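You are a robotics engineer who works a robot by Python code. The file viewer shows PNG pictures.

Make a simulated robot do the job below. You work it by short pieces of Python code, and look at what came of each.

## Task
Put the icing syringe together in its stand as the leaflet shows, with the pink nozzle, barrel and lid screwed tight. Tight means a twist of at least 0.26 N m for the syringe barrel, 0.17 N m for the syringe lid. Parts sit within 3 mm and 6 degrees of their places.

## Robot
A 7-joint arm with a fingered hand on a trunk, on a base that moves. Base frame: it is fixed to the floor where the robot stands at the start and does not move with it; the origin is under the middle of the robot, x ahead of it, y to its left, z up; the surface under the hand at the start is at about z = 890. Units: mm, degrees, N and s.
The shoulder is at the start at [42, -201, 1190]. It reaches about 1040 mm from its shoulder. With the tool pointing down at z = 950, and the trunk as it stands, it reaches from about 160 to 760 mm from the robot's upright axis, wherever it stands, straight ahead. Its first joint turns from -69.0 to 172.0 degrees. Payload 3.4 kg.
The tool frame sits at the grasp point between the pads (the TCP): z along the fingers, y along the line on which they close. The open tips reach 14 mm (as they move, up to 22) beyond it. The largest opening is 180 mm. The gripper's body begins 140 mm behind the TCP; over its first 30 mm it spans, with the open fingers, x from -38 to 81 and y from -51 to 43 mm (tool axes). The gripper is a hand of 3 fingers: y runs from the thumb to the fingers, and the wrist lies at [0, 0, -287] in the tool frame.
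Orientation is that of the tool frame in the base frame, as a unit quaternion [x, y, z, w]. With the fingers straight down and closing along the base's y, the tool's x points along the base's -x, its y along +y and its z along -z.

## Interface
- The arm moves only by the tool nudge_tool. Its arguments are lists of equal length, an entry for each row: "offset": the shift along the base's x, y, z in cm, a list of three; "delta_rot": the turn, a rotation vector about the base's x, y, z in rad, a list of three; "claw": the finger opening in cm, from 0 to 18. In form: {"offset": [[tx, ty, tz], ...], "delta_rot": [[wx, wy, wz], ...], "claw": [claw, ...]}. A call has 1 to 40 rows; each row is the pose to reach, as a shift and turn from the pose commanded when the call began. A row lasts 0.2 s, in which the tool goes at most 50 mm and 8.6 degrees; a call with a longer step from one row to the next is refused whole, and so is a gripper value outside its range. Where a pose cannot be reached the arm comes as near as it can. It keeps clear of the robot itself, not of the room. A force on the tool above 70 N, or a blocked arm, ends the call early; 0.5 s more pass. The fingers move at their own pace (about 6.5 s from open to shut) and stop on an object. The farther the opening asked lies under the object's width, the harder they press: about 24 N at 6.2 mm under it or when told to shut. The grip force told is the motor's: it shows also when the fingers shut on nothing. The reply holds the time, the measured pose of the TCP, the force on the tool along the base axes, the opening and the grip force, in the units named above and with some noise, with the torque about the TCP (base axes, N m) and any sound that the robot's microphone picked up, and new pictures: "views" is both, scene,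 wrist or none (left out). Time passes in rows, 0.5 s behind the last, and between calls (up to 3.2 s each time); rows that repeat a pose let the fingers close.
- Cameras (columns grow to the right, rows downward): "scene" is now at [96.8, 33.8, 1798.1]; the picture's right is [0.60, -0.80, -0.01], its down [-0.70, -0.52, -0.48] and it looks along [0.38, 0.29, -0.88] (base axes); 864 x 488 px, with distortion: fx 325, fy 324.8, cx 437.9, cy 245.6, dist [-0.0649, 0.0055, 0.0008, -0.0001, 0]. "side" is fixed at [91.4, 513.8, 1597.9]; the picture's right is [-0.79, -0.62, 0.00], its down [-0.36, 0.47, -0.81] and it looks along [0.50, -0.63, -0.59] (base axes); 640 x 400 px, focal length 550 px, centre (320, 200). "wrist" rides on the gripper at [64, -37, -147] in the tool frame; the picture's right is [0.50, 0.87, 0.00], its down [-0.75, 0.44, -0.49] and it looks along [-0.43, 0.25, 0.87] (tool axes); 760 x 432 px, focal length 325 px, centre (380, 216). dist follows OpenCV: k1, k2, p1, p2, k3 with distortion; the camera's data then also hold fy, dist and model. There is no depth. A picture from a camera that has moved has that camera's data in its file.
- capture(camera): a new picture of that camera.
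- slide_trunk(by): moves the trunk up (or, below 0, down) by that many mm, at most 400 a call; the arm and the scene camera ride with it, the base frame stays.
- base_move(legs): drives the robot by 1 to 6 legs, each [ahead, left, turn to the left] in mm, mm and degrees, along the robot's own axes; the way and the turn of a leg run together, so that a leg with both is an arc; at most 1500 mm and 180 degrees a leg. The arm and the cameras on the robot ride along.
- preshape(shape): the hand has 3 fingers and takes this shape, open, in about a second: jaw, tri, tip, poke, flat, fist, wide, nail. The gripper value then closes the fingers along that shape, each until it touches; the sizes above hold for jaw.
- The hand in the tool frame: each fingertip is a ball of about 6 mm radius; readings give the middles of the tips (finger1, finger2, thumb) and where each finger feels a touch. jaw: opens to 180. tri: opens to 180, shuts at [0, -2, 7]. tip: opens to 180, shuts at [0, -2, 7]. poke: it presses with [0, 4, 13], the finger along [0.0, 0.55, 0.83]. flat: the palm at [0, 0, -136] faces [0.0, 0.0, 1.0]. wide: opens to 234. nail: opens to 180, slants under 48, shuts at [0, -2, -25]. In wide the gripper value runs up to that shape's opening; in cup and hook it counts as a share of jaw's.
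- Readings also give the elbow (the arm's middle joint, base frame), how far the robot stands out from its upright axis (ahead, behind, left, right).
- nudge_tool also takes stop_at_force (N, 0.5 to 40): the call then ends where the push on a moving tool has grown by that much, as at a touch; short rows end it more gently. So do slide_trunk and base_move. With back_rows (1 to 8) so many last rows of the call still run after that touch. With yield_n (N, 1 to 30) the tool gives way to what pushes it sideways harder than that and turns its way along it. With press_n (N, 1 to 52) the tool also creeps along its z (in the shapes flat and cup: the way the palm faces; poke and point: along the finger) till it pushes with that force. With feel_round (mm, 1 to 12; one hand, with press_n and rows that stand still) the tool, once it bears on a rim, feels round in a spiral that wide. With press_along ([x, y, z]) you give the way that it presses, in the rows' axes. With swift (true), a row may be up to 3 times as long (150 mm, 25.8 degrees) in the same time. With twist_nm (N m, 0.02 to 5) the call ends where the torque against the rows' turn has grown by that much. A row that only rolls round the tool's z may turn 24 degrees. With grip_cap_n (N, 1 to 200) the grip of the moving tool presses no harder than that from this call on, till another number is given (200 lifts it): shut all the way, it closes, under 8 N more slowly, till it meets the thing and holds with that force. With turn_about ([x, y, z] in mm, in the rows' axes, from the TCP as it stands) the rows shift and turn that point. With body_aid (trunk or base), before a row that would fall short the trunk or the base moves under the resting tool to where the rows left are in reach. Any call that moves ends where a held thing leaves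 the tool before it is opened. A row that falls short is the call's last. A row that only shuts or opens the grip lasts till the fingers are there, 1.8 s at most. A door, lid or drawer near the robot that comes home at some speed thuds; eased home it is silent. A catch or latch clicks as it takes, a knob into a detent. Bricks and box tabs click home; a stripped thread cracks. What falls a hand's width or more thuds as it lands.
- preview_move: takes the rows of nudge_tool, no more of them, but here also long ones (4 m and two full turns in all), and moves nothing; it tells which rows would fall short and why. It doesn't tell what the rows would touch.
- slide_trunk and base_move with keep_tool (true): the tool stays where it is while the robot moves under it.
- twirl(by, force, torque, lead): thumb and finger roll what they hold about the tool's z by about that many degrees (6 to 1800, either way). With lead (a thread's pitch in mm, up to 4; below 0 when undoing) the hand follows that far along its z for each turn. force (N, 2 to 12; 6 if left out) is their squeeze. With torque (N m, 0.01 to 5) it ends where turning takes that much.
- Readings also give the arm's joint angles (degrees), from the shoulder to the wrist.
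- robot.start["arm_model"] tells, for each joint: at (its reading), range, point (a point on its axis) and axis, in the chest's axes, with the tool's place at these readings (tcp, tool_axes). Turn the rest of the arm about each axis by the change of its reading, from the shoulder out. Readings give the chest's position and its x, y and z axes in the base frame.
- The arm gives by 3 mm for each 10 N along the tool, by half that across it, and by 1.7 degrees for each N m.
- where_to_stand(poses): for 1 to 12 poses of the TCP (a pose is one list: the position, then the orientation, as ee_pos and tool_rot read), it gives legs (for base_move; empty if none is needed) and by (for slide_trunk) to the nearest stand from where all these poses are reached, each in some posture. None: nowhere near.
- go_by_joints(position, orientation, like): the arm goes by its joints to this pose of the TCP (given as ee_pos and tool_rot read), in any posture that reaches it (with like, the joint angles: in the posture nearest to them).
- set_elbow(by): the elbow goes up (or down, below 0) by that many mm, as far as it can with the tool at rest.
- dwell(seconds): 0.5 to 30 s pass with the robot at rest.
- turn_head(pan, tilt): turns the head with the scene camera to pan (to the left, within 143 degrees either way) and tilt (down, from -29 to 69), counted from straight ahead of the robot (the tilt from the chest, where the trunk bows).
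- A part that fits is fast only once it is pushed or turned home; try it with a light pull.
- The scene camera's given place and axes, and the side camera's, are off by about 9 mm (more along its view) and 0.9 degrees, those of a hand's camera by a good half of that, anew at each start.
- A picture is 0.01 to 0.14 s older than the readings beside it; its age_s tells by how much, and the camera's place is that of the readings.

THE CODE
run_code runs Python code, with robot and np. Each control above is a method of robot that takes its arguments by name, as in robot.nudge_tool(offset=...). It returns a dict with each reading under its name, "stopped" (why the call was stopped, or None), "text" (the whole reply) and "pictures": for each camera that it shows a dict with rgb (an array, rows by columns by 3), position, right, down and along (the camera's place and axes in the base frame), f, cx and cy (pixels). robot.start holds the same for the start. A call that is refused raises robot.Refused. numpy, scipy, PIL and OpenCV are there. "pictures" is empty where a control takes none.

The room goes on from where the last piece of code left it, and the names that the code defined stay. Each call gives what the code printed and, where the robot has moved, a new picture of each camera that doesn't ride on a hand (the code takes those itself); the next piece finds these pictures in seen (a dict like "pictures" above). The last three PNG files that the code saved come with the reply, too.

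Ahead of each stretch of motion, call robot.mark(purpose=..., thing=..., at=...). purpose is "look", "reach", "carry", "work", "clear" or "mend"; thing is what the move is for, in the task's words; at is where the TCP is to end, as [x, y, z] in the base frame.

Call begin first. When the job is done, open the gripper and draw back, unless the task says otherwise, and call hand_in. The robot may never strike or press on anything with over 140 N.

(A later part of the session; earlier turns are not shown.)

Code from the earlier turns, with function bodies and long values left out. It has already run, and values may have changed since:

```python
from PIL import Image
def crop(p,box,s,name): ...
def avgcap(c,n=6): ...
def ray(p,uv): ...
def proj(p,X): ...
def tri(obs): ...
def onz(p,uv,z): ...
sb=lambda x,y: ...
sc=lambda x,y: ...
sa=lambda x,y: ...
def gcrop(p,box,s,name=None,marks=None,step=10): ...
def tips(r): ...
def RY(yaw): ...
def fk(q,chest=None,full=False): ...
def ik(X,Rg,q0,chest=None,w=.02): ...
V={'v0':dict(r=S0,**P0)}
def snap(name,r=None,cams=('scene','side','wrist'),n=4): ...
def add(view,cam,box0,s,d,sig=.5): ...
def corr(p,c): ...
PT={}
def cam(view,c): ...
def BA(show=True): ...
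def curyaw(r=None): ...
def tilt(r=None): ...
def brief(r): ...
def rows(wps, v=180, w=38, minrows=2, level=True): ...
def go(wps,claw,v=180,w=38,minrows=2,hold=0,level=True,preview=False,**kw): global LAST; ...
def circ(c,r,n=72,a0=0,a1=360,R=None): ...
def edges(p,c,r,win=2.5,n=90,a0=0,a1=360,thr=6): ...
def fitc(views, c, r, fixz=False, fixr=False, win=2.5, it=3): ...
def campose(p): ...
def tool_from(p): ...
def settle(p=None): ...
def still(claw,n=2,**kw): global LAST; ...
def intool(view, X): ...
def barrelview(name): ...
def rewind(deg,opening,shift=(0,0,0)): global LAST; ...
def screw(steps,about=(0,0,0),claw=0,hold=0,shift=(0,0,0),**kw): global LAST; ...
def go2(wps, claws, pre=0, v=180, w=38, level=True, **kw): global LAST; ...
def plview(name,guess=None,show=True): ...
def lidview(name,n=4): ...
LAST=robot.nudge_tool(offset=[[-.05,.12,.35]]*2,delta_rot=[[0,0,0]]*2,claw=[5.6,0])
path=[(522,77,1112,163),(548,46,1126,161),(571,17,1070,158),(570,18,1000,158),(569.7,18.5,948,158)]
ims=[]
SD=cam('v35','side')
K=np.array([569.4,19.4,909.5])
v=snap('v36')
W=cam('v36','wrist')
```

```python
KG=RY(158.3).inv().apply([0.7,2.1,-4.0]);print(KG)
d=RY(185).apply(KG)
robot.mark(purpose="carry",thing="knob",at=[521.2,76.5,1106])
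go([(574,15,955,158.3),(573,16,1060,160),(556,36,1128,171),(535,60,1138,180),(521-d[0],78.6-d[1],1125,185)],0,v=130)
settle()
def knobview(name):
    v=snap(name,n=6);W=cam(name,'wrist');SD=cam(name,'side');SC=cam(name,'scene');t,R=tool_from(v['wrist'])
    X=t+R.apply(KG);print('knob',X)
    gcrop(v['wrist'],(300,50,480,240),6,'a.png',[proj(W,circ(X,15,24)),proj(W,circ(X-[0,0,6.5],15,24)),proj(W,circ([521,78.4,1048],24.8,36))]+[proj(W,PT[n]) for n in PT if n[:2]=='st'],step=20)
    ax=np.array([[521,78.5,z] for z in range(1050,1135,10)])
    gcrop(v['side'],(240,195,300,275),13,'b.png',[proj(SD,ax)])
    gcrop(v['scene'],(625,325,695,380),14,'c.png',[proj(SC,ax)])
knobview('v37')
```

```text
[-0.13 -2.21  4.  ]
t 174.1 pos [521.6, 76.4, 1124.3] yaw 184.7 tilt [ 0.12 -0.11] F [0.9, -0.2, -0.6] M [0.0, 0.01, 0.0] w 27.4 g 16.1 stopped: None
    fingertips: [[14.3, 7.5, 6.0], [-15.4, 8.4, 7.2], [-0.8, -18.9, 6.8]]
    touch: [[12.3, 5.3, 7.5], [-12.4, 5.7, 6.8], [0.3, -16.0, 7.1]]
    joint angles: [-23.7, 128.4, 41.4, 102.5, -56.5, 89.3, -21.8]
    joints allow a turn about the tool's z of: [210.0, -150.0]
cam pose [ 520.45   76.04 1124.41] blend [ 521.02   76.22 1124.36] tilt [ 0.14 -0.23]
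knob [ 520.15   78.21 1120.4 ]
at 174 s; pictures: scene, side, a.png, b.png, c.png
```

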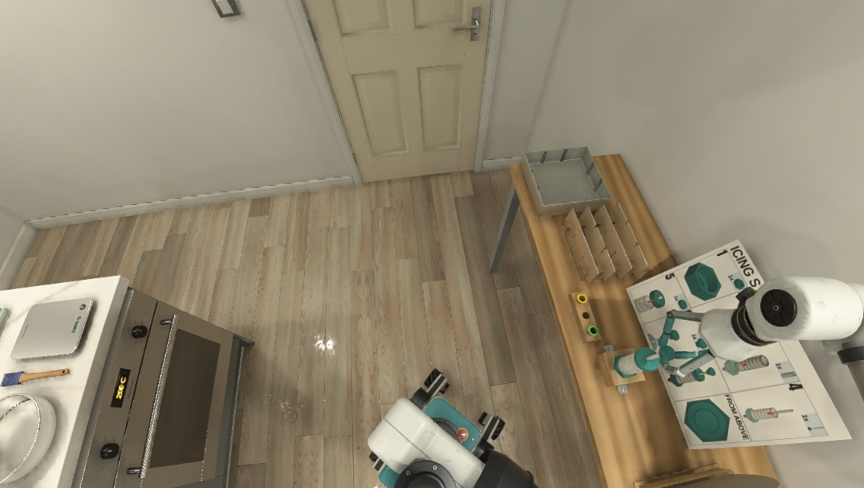

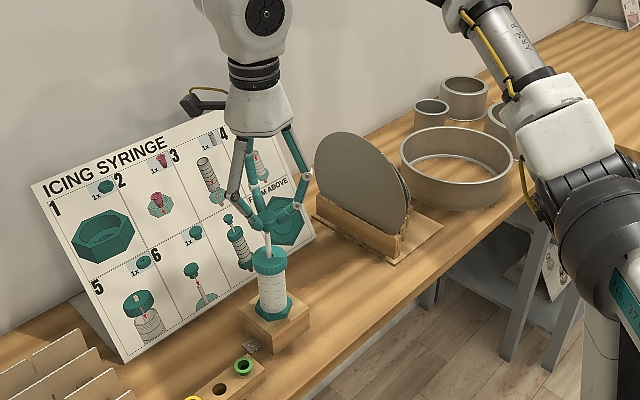

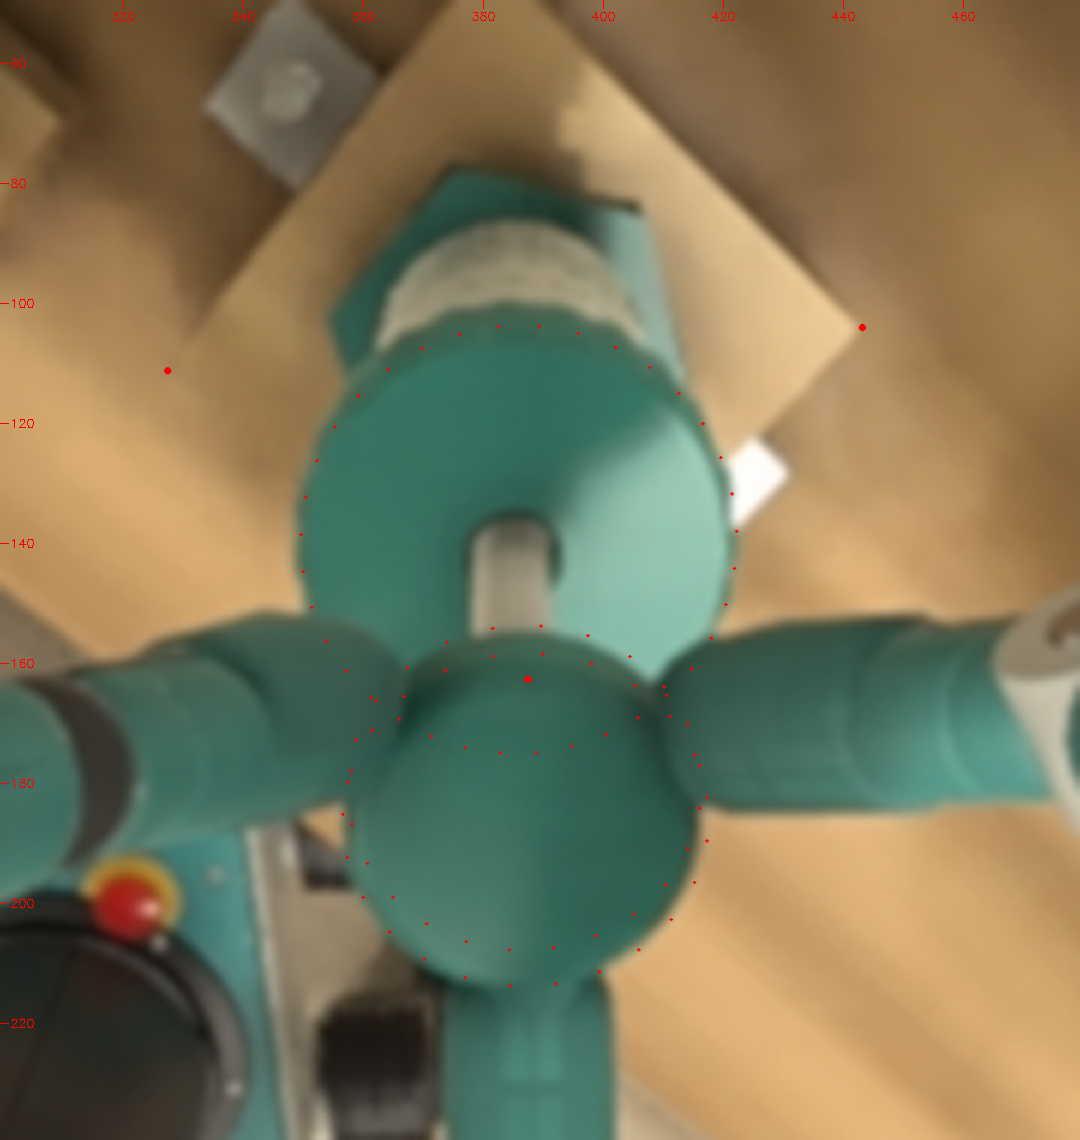

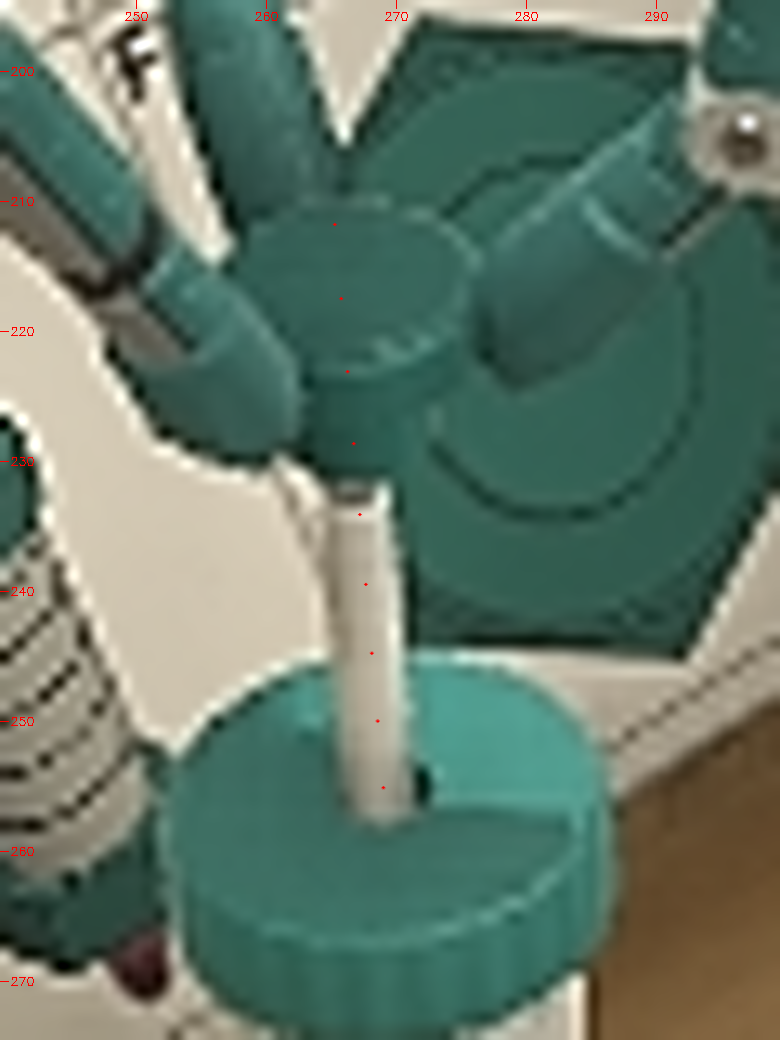

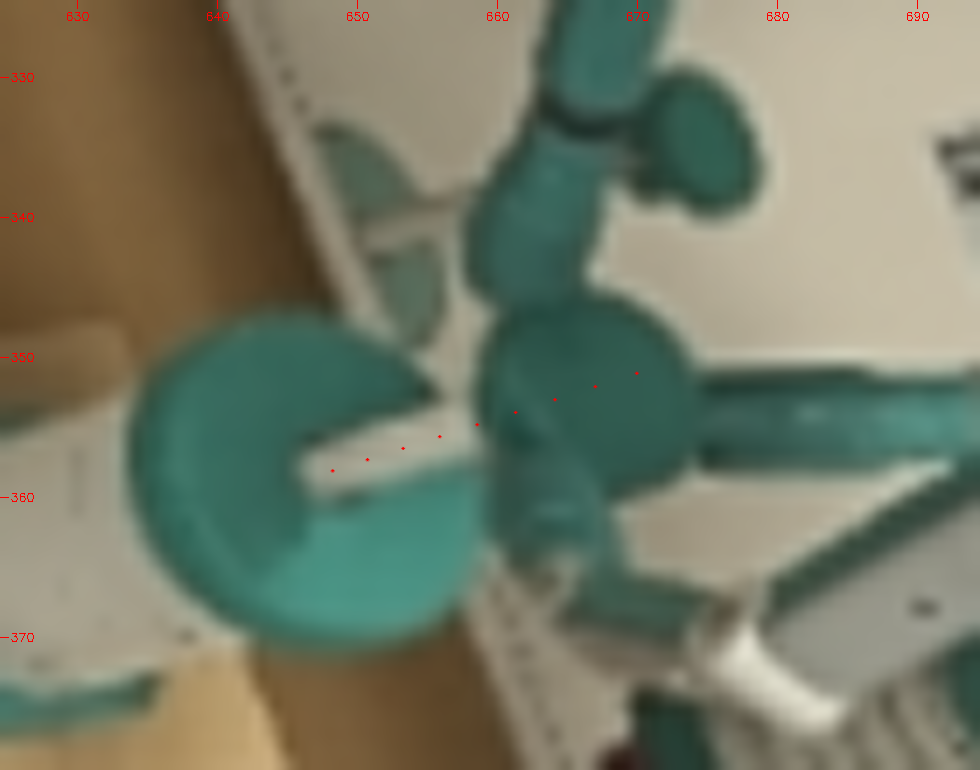

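```python
p=np.array(LAST['ee_pos'])
go([(p[0]+.7,p[1]+.7,1121,184.7),(p[0]+.7,p[1]+.7,1100,184.7)],0,v=10,stop_at_force=6,level=False)
settle()
knobview('v38')
```

```text
t 177.4 pos [520.7, 76.3, 1106.4] yaw 184.7 tilt [ 0.12 -0.11] F [1.0, 0.2, 1.5] M [0.01, 0.01, 0.02] w 27.5 g 16.1 stopped: stopped in row 14: the force on the tool changed by as much as was asked; the commanded pose now lies on the row's line, as far along as the tool got
    fingertips: [[14.0, 8.4, 6.8], [-14.3, 8.6, 6.3], [-0.8, -18.9, 6.8]]
    touch: [[12.1, 6.0, 6.6], [-11.3, 5.9, 7.5], [-0.2, -15.4, 7.3]]
    joint angles: [-25.9, 127.3, 41.9, 103.9, -58.4, 87.7, -20.8]
    joints allow a turn about the tool's z of: [210.0, -150.0]
    heard: snap
    stopped in row 14: the force on the tool changed by as much as was asked; the commanded pose now lies on the row's line, as far along as the tool got
cam pose [ 521.86   75.62 1106.9 ] blend [ 521.28   75.96 1106.65] tilt [ 0.14 -0.16]
knob [ 521.57   77.8  1102.89]
at 177 s; pictures: scene, side, a.png, b.png, c.png
```

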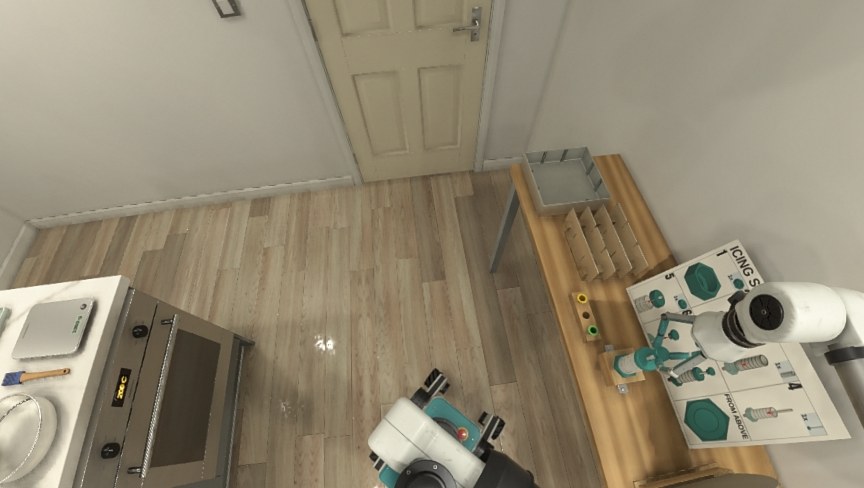

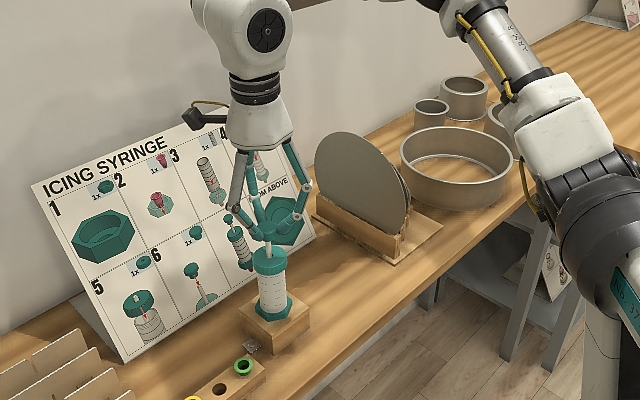

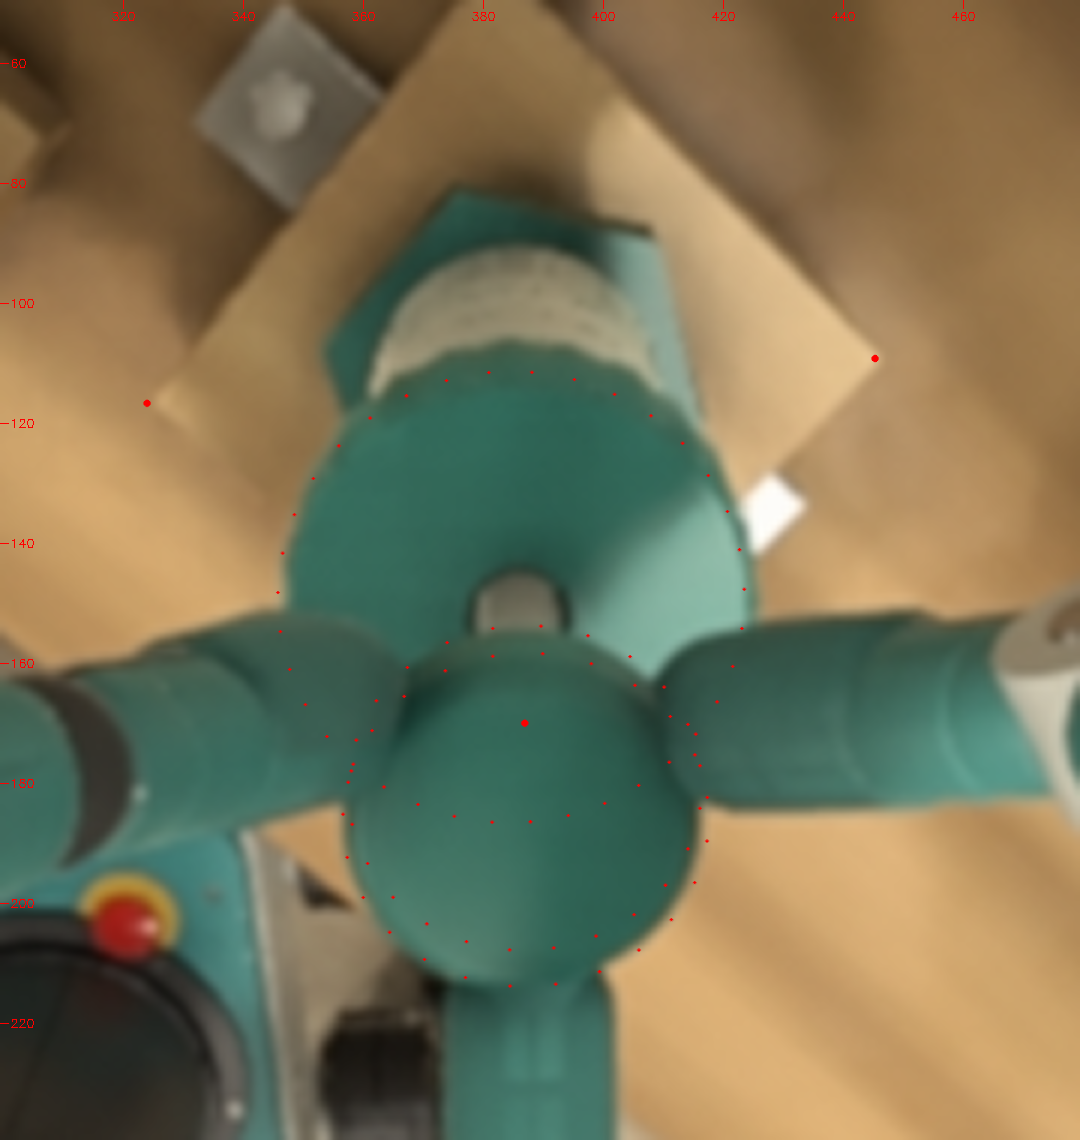

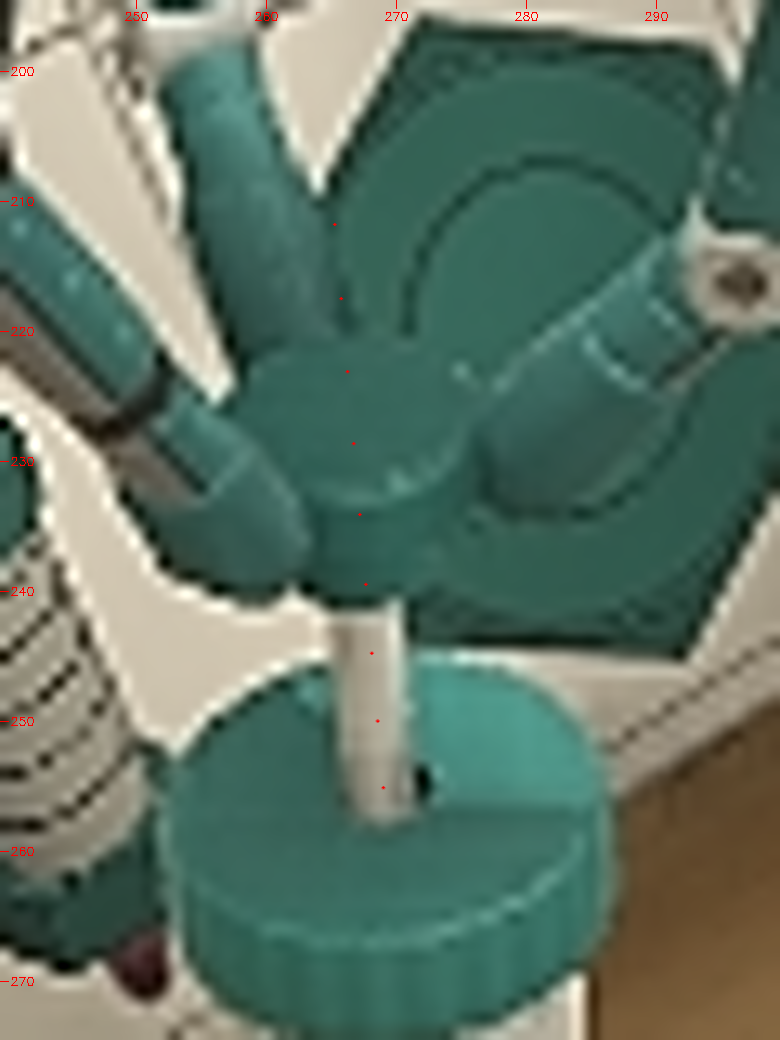

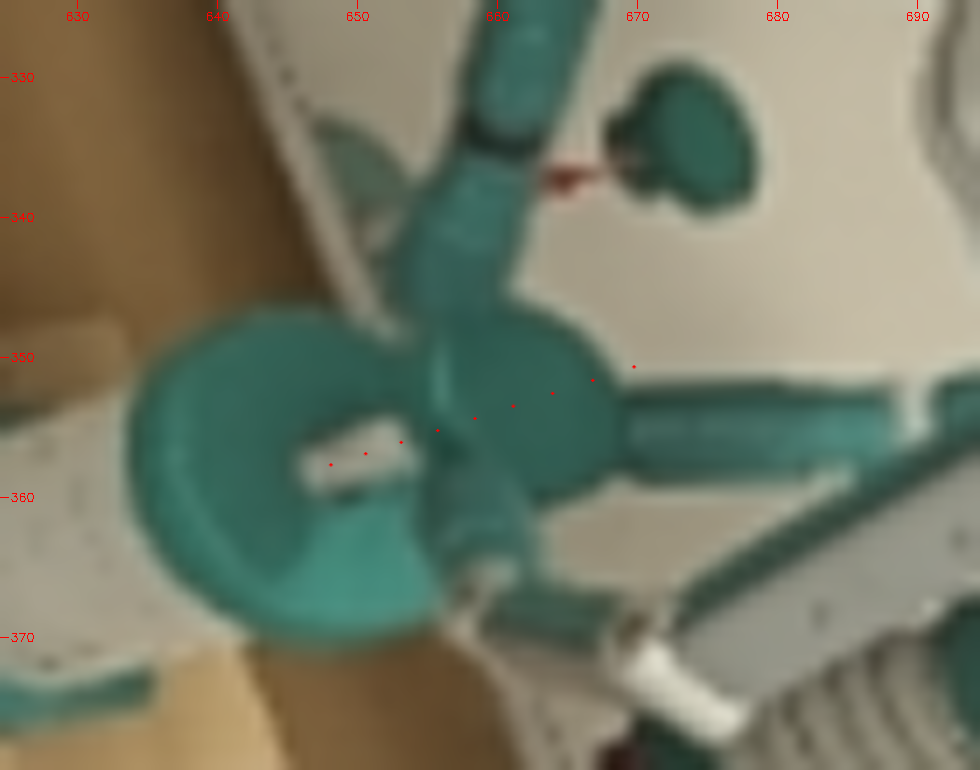

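```python
robot.mark(purpose="work",thing="knob",at=[521.2,76,1105])
LAST=robot.nudge_tool(offset=[[0,0,0]]*4,delta_rot=[[0,0,0]]*4,claw=[0]*4,press_n=12);brief(LAST)
settle();snap('v39')
p=np.array(LAST['ee_pos'])
n=3;dz=9.0
LAST=robot.nudge_tool(offset=[[0,0,dz/10*(i+1)/n] for i in range(n)],delta_rot=[[0,0,0]]*n,claw=[0]*n);brief(LAST)
settle();snap('v40')
Image.fromarray(np.hstack([gcrop(V[k]['side'],(245,200,300,330),8) for k in ['v38','v39','v40']])).save('d.png')
```

```text
t 178.3 pos [520.1, 77.0, 1106.9] yaw 184.8 tilt [0.22 0.12] F [-0.8, 0.2, 11.5] M [0.02, 0.0, -0.04] w 28.0 g 16.3 stopped: None
    mean force: [-0.49, 0.57, 7.28]
    fingertips: [[15.2, 8.1, 5.9], [-14.3, 8.6, 6.3], [-0.8, -18.9, 6.8]]
    touch: [[11.4, 6.1, 6.6], [-11.9, 5.9, 7.6], [1.0, -16.2, 7.3]]
    joint angles: [-25.9, 127.2, 41.8, 104.0, -58.5, 87.4, -20.8]
    joints allow a turn about the tool's z of: [210.0, -150.0]
cam pose [ 521.38   76.3  1105.46] blend [ 520.74   76.65 1106.18] tilt [0.24 0.05]
t 179.4 pos [521.1, 76.0, 1108.9] yaw 184.7 tilt [ 0.12 -0.11] F [0.4, 0.7, 0.0] M [0.04, 0.03, -0.01] w 27.7 g 15.6 stopped: None
    fingertips: [[15.4, 7.6, 6.7], [-14.3, 8.6, 6.3], [-0.8, -18.9, 6.8]]
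    touch: [[11.9, 5.8, 7.2], [-11.6, 5.9, 7.4], [-0.1, -16.3, 6.3]]
    joint angles: [-25.5, 127.4, 41.8, 103.7, -58.2, 87.9, -20.9]
    joints allow a turn about the tool's z of: [210.0, -150.0]
cam pose [ 521.73   76.65 1108.84] blend [ 521.42   76.32 1108.87] tilt [ 0.09 -0.19]
at 179 s; pictures: scene, side, d.png
```

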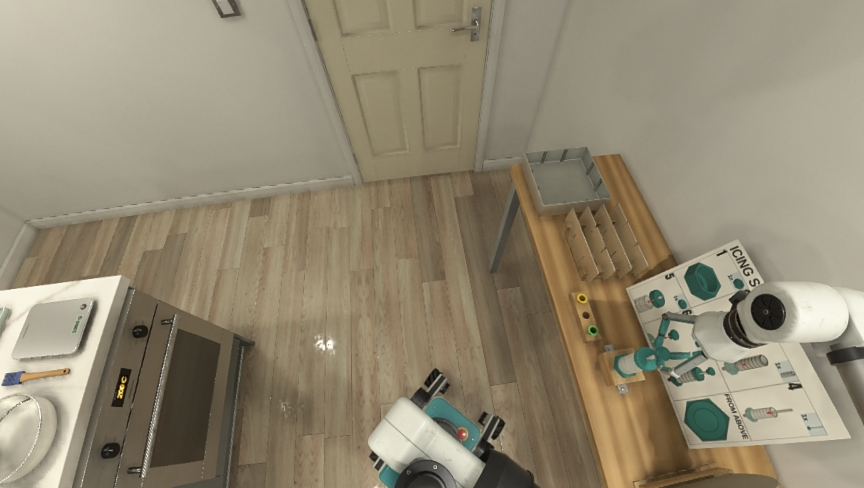

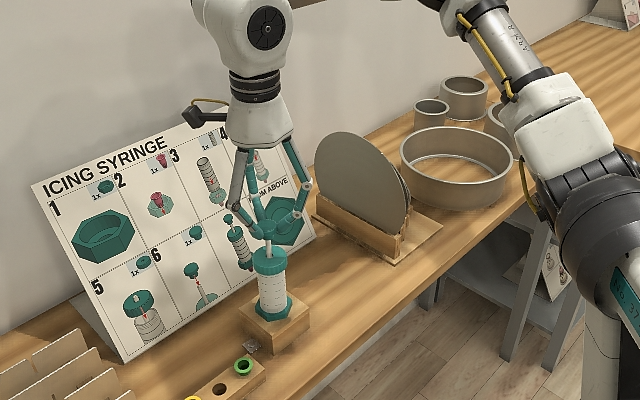

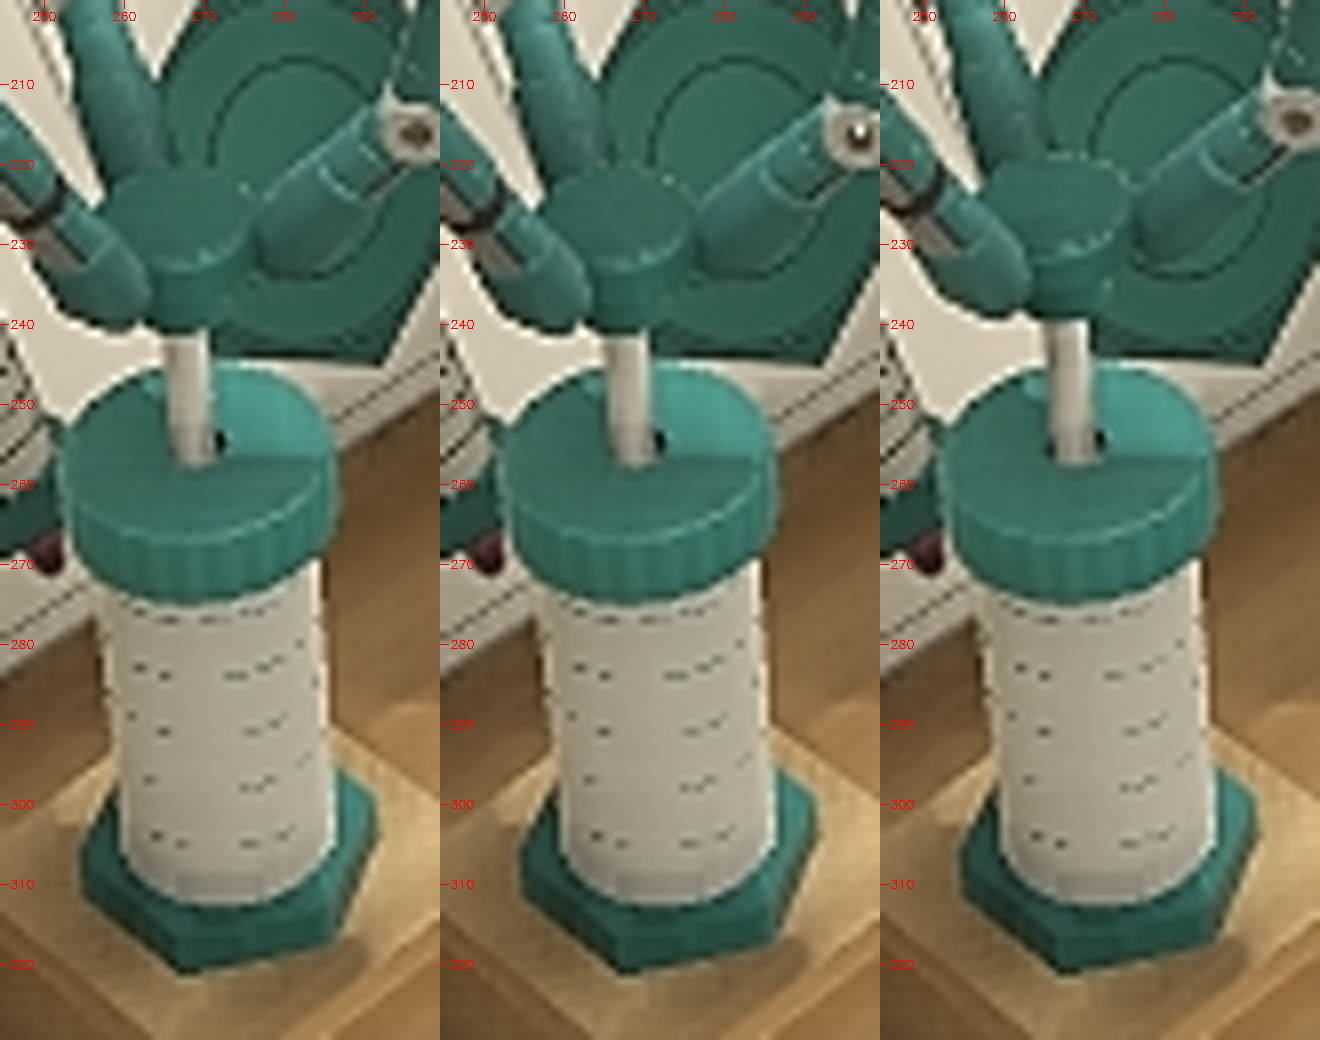

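```python
p=np.array(LAST['ee_pos'])
go([(p[0],p[1],1126.5,184.7)],0,v=24,stop_at_force=4,level=False)
settle();snap('v41')
Image.fromarray(np.hstack([gcrop(V[k]['side'],(245,200,300,330),8) for k in ['v37','v41']])).save('d.png')
```

```text
t 180.8 pos [520.8, 76.0, 1126.3] yaw 184.7 tilt [ 0.12 -0.11] F [-0.7, 0.0, -0.6] M [-0.02, 0.0, 0.02] w 27.7 g 15.7 stopped: None
    fingertips: [[15.4, 7.6, 6.7], [-14.3, 8.6, 6.3], [-0.8, -18.9, 6.8]]
    touch: [[12.0, 6.2, 6.8], [-12.2, 6.0, 7.1], [-0.7, -16.5, 7.0]]
    joint angles: [-24.4, 128.0, 42.2, 102.4, -56.9, 89.6, -21.6]
    joints allow a turn about the tool's z of: [210.0, -150.0]
cam pose [ 520.82   76.39 1126.1 ] blend [ 520.81   76.19 1126.2 ] tilt [ 0.12 -0.12]
at 181 s; pictures: scene, side, d.png
```

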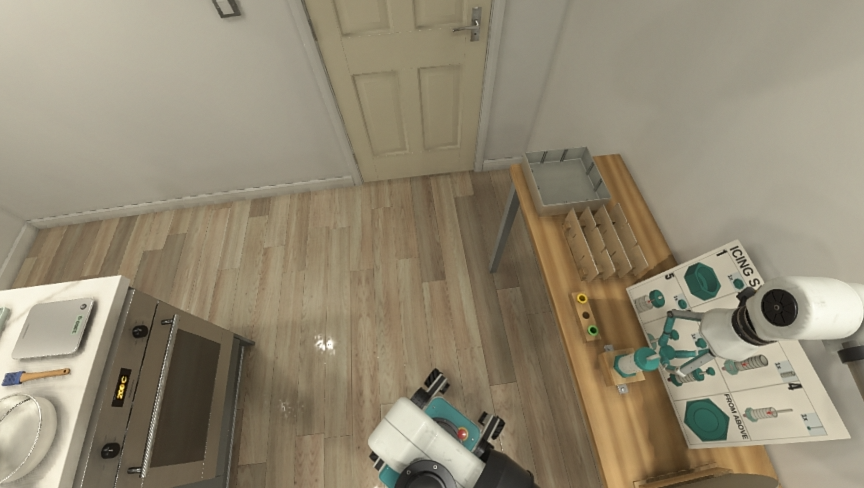

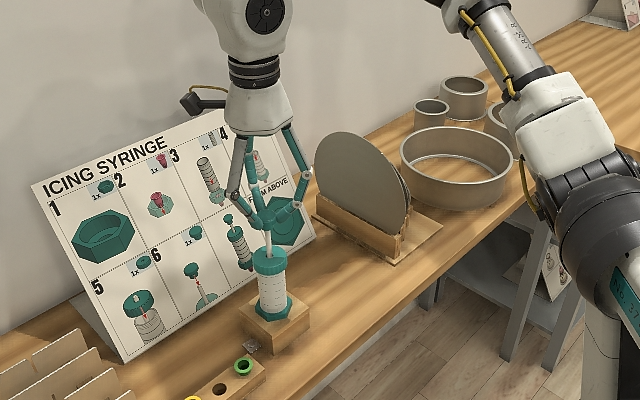

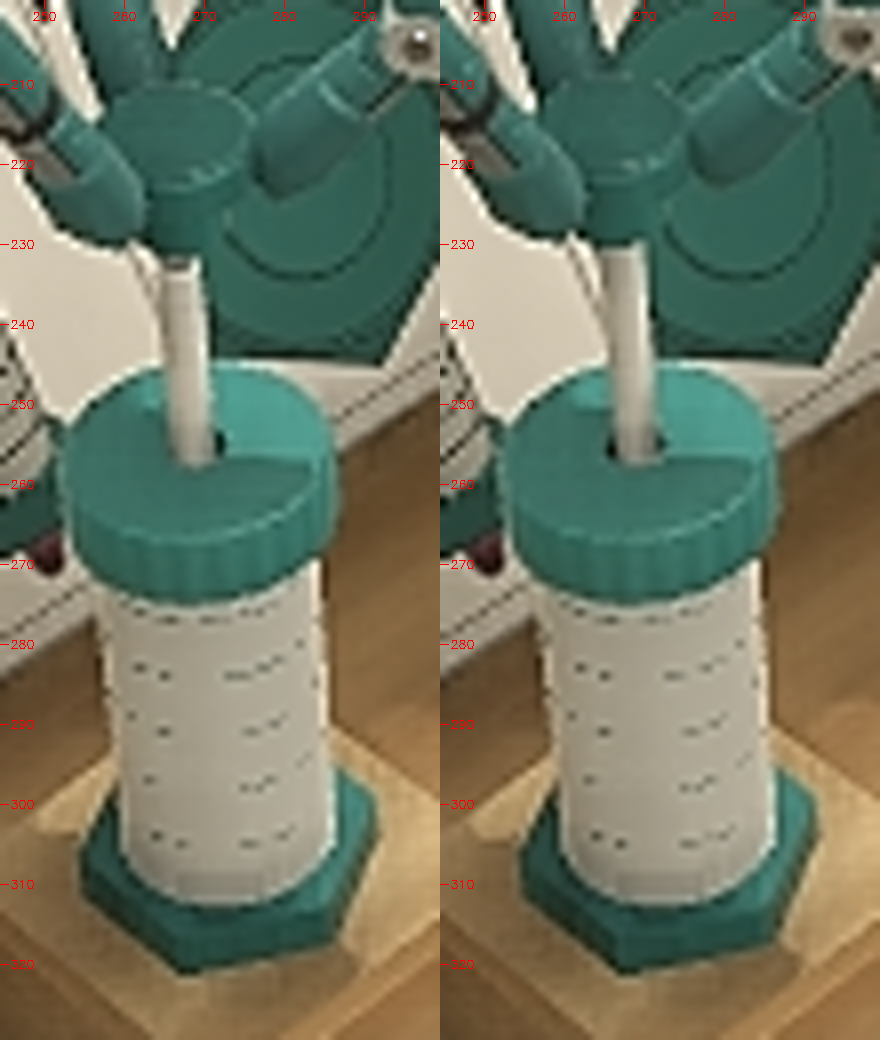

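```python
p=np.array(LAST['ee_pos'])
go([(p[0],p[1],1103,184.7)],0,v=20,stop_at_force=5,level=False)
settle();snap('v42')
Image.fromarray(np.hstack([gcrop(V[k]['side'],(245,200,300,330),8) for k in ['v39','v42']])).save('d.png')
```

```text
t 182.3 pos [522.1, 76.7, 1106.4] yaw 184.7 tilt [ 0.12 -0.11] F [-0.6, -0.4, 2.4] M [0.03, -0.02, -0.01] w 27.8 g 16.4 stopped: None
    fingertips: [[15.4, 7.6, 6.7], [-14.3, 8.6, 6.3], [-0.8, -18.9, 6.8]]
    touch: [[12.3, 6.5, 6.9], [-12.2, 6.6, 6.8], [-0.4, -16.5, 7.1]]
    joint angles: [-25.4, 127.5, 41.2, 103.9, -58.2, 87.4, -21.1]
    joints allow a turn about the tool's z of: [210.0, -150.0]
cam pose [ 522.31   75.02 1106.48] blend [ 522.2    75.86 1106.44] tilt [ 0.12 -0.18]
at 182 s; pictures: scene, side, d.png
```

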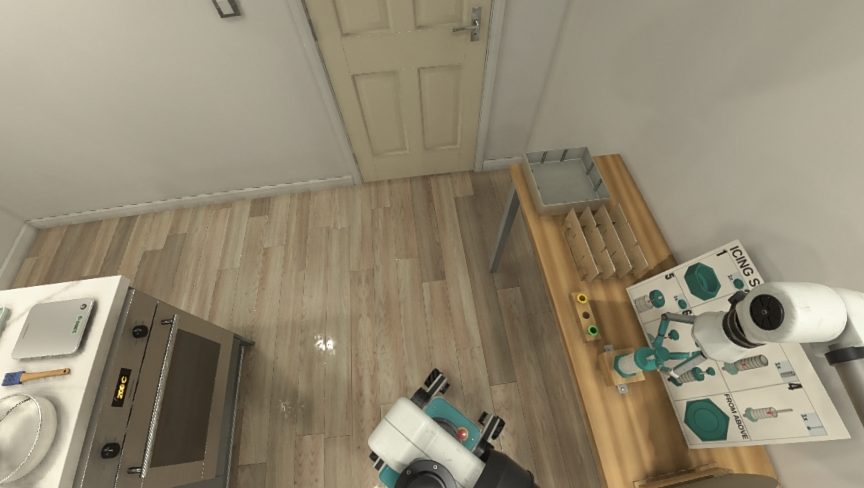

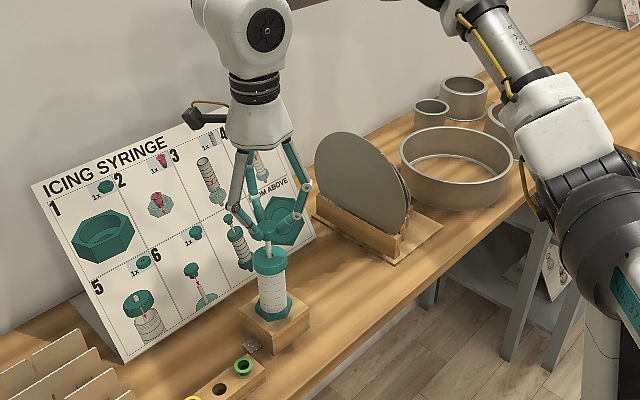

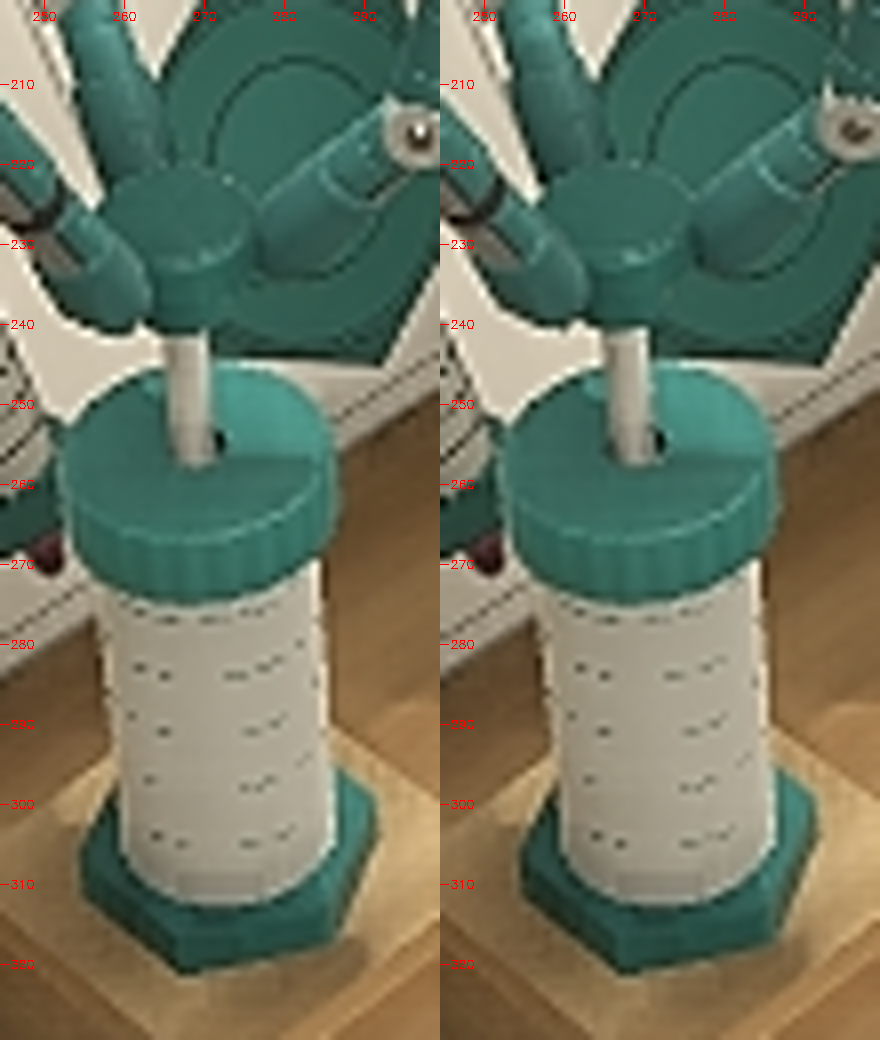

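```python
robot.mark(purpose="clear",thing="icing syringe",at=[505,10,1250])
still(46,1)
go([(521,74,1160,184.7),(505,10,1250,184.7)],90,v=140)
v=snap('v43',n=6)
SD=cam('v43','side')
gcrop(v['side'],(170,190,380,400),5,'a.png',[proj(SD,np.array([[521,78.4,z] for z in (1048,1070,1090,1105)]))])
gcrop(v['wrist'],(0,0,760,432),2,'b.png',step=50)
Image.fromarray(np.vstack([V['v0']['side']['rgb'],v['side']['rgb']])).resize((960,1200)).save('c.png')
```

```text
t 183.7 pos [522.7, 75.5, 1104.0] yaw 184.7 tilt [ 0.12 -0.11] F [-0.3, 0.4, -0.3] M [-0.01, -0.04, -0.03] w 46.2 g 0.1 stopped: None
    mean force: [-0.17, -0.15, 1.9]
    fingertips: [[25.8, 15.8, 7.6], [-25.4, 14.9, 6.8], [0.2, -29.0, 7.0]]
    joint angles: [-25.6, 127.4, 41.1, 104.0, -58.3, 87.2, -21.0]
    joints allow a turn about the tool's z of: [210.0, -150.0]
t 185.7 pos [504.0, 9.7, 1249.1] yaw 184.7 tilt [0.11 0.  ] F [-0.1, 0.9, -0.2] M [-0.02, -0.04, -0.03] w 89.4 g 0.1 stopped: None
    fingertips: [[43.9, 25.2, 7.2], [-44.9, 25.1, 6.7], [0.1, -50.2, 7.4]]
    joint angles: [-11.8, 125.6, 44.3, 95.6, -52.2, 106.8, -26.2]
    joints allow a turn about the tool's z of: [220.0, -150.0]
at 186 s; pictures: scene, side, a.png, b.png, c.png
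```

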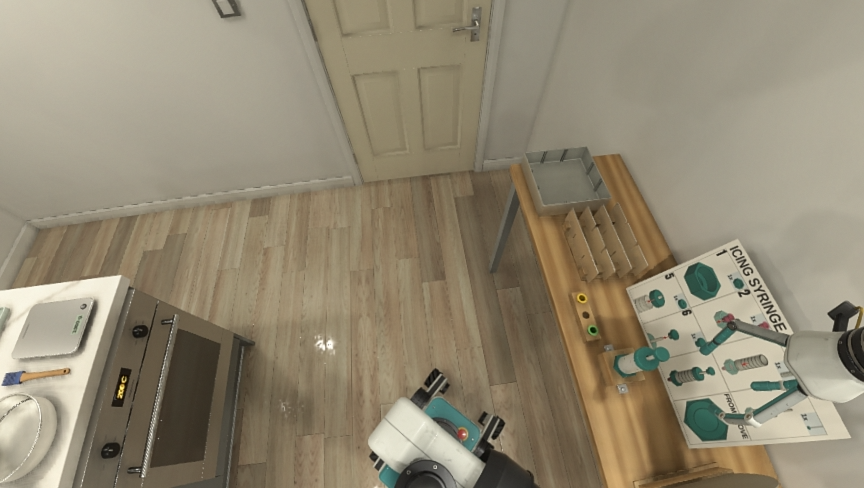

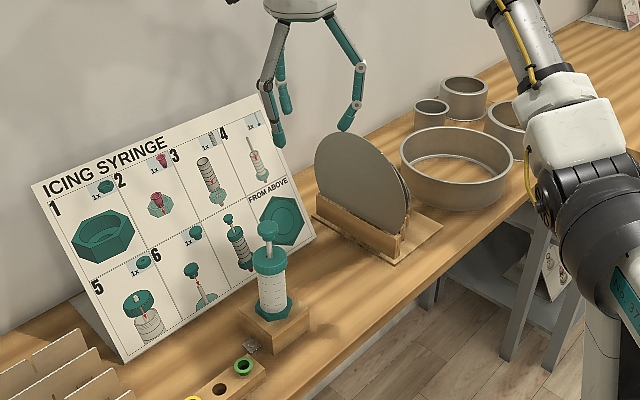

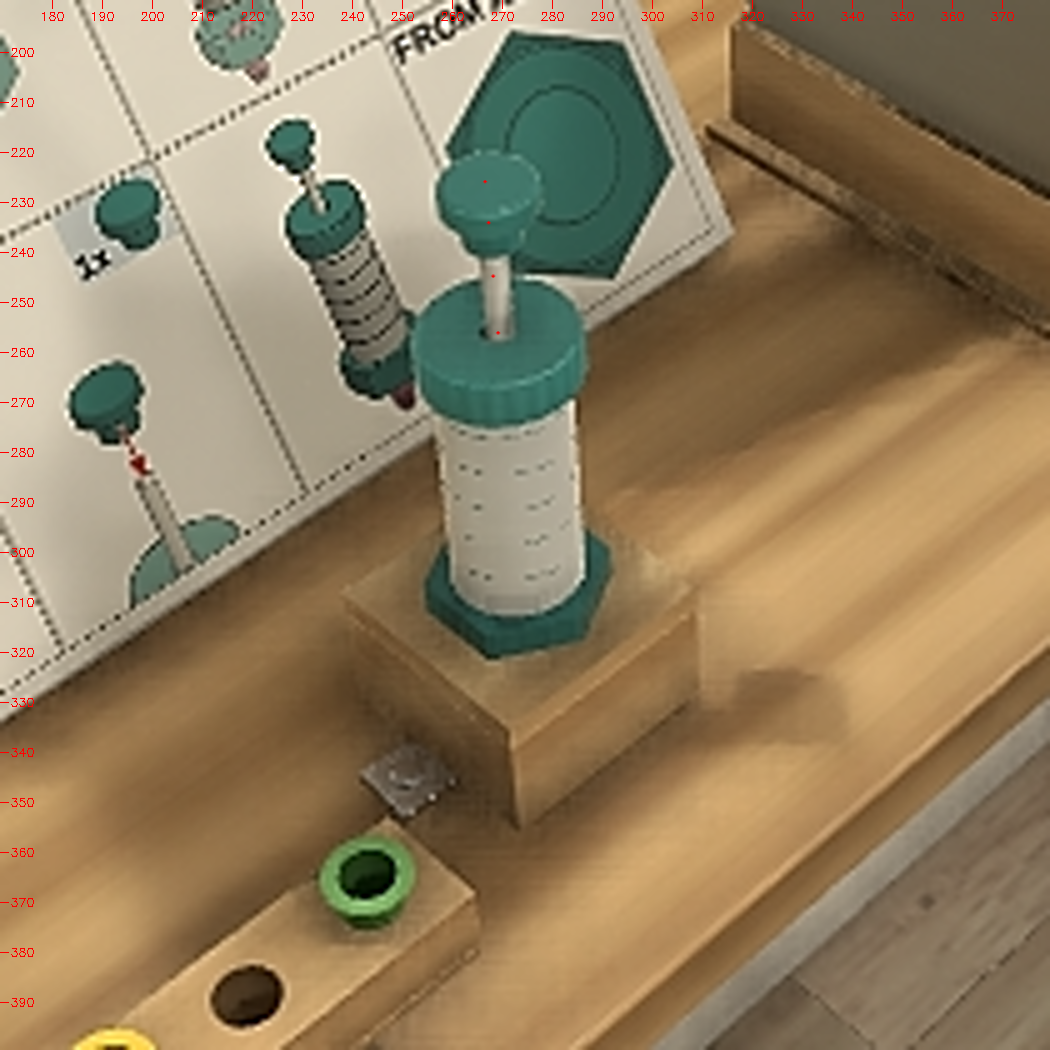

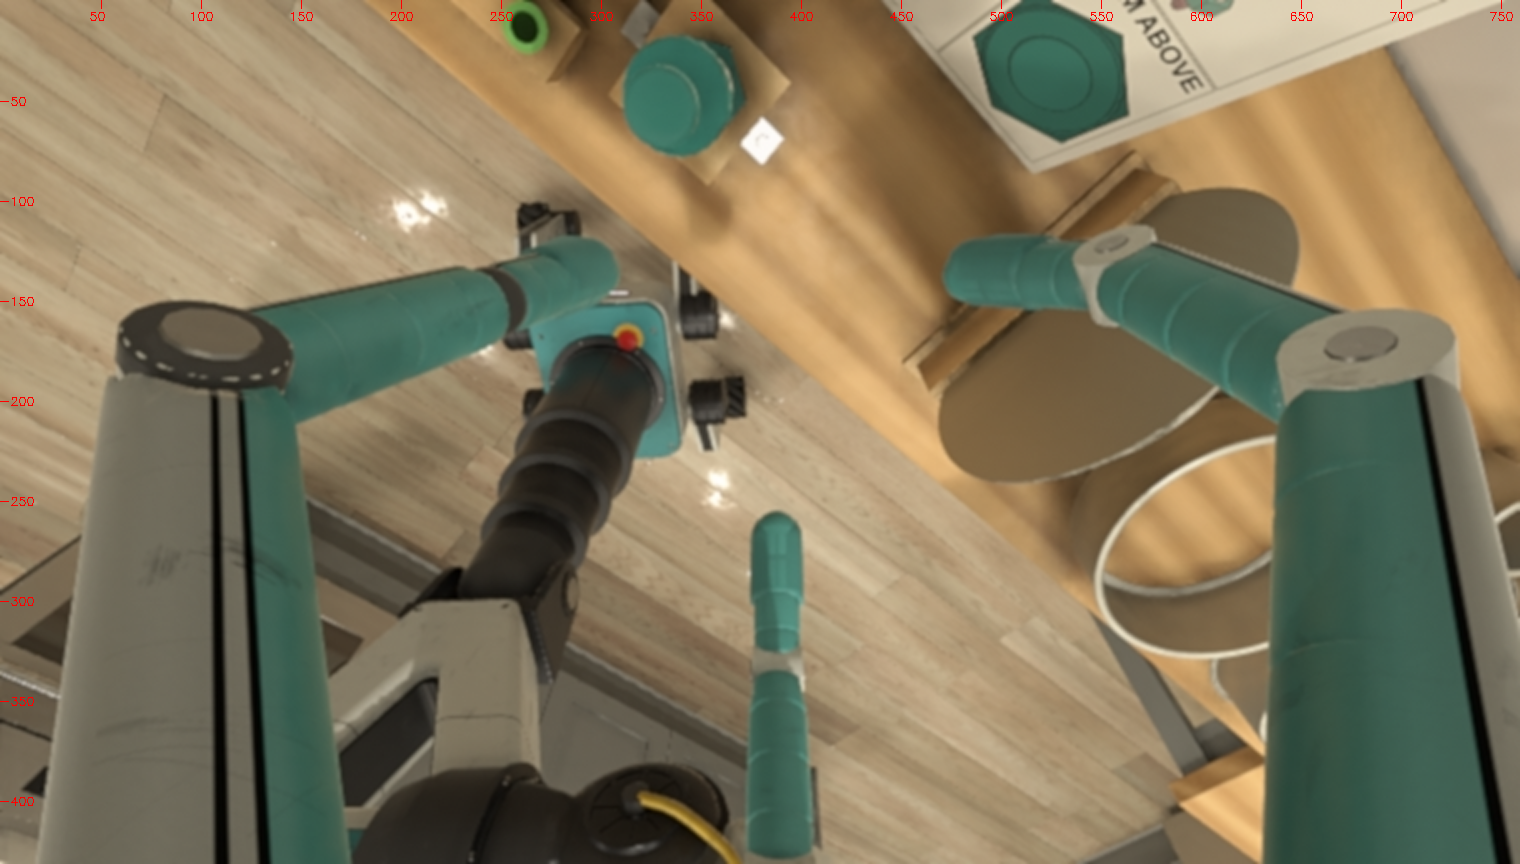

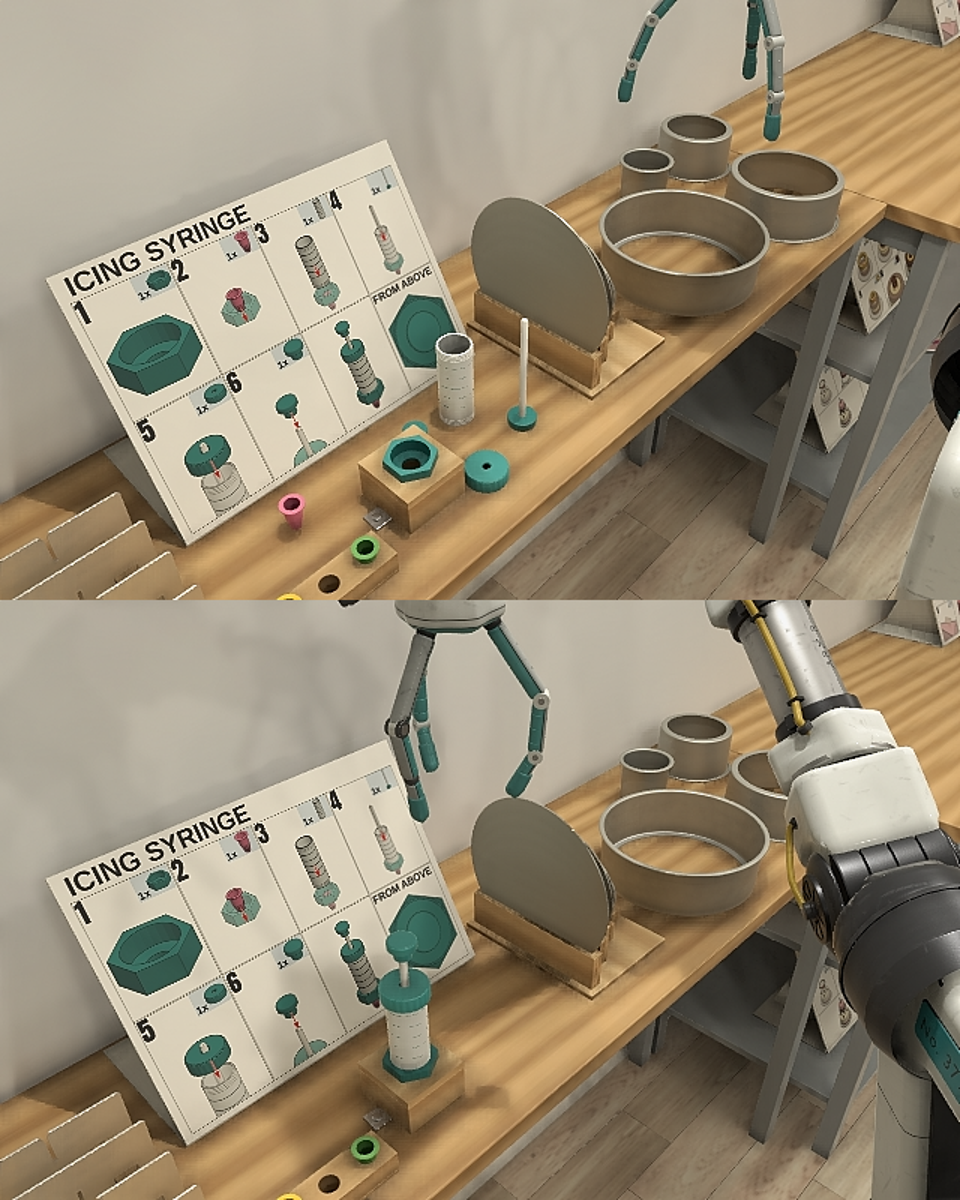

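Request:
hand_in()

```text
Handed in.
```

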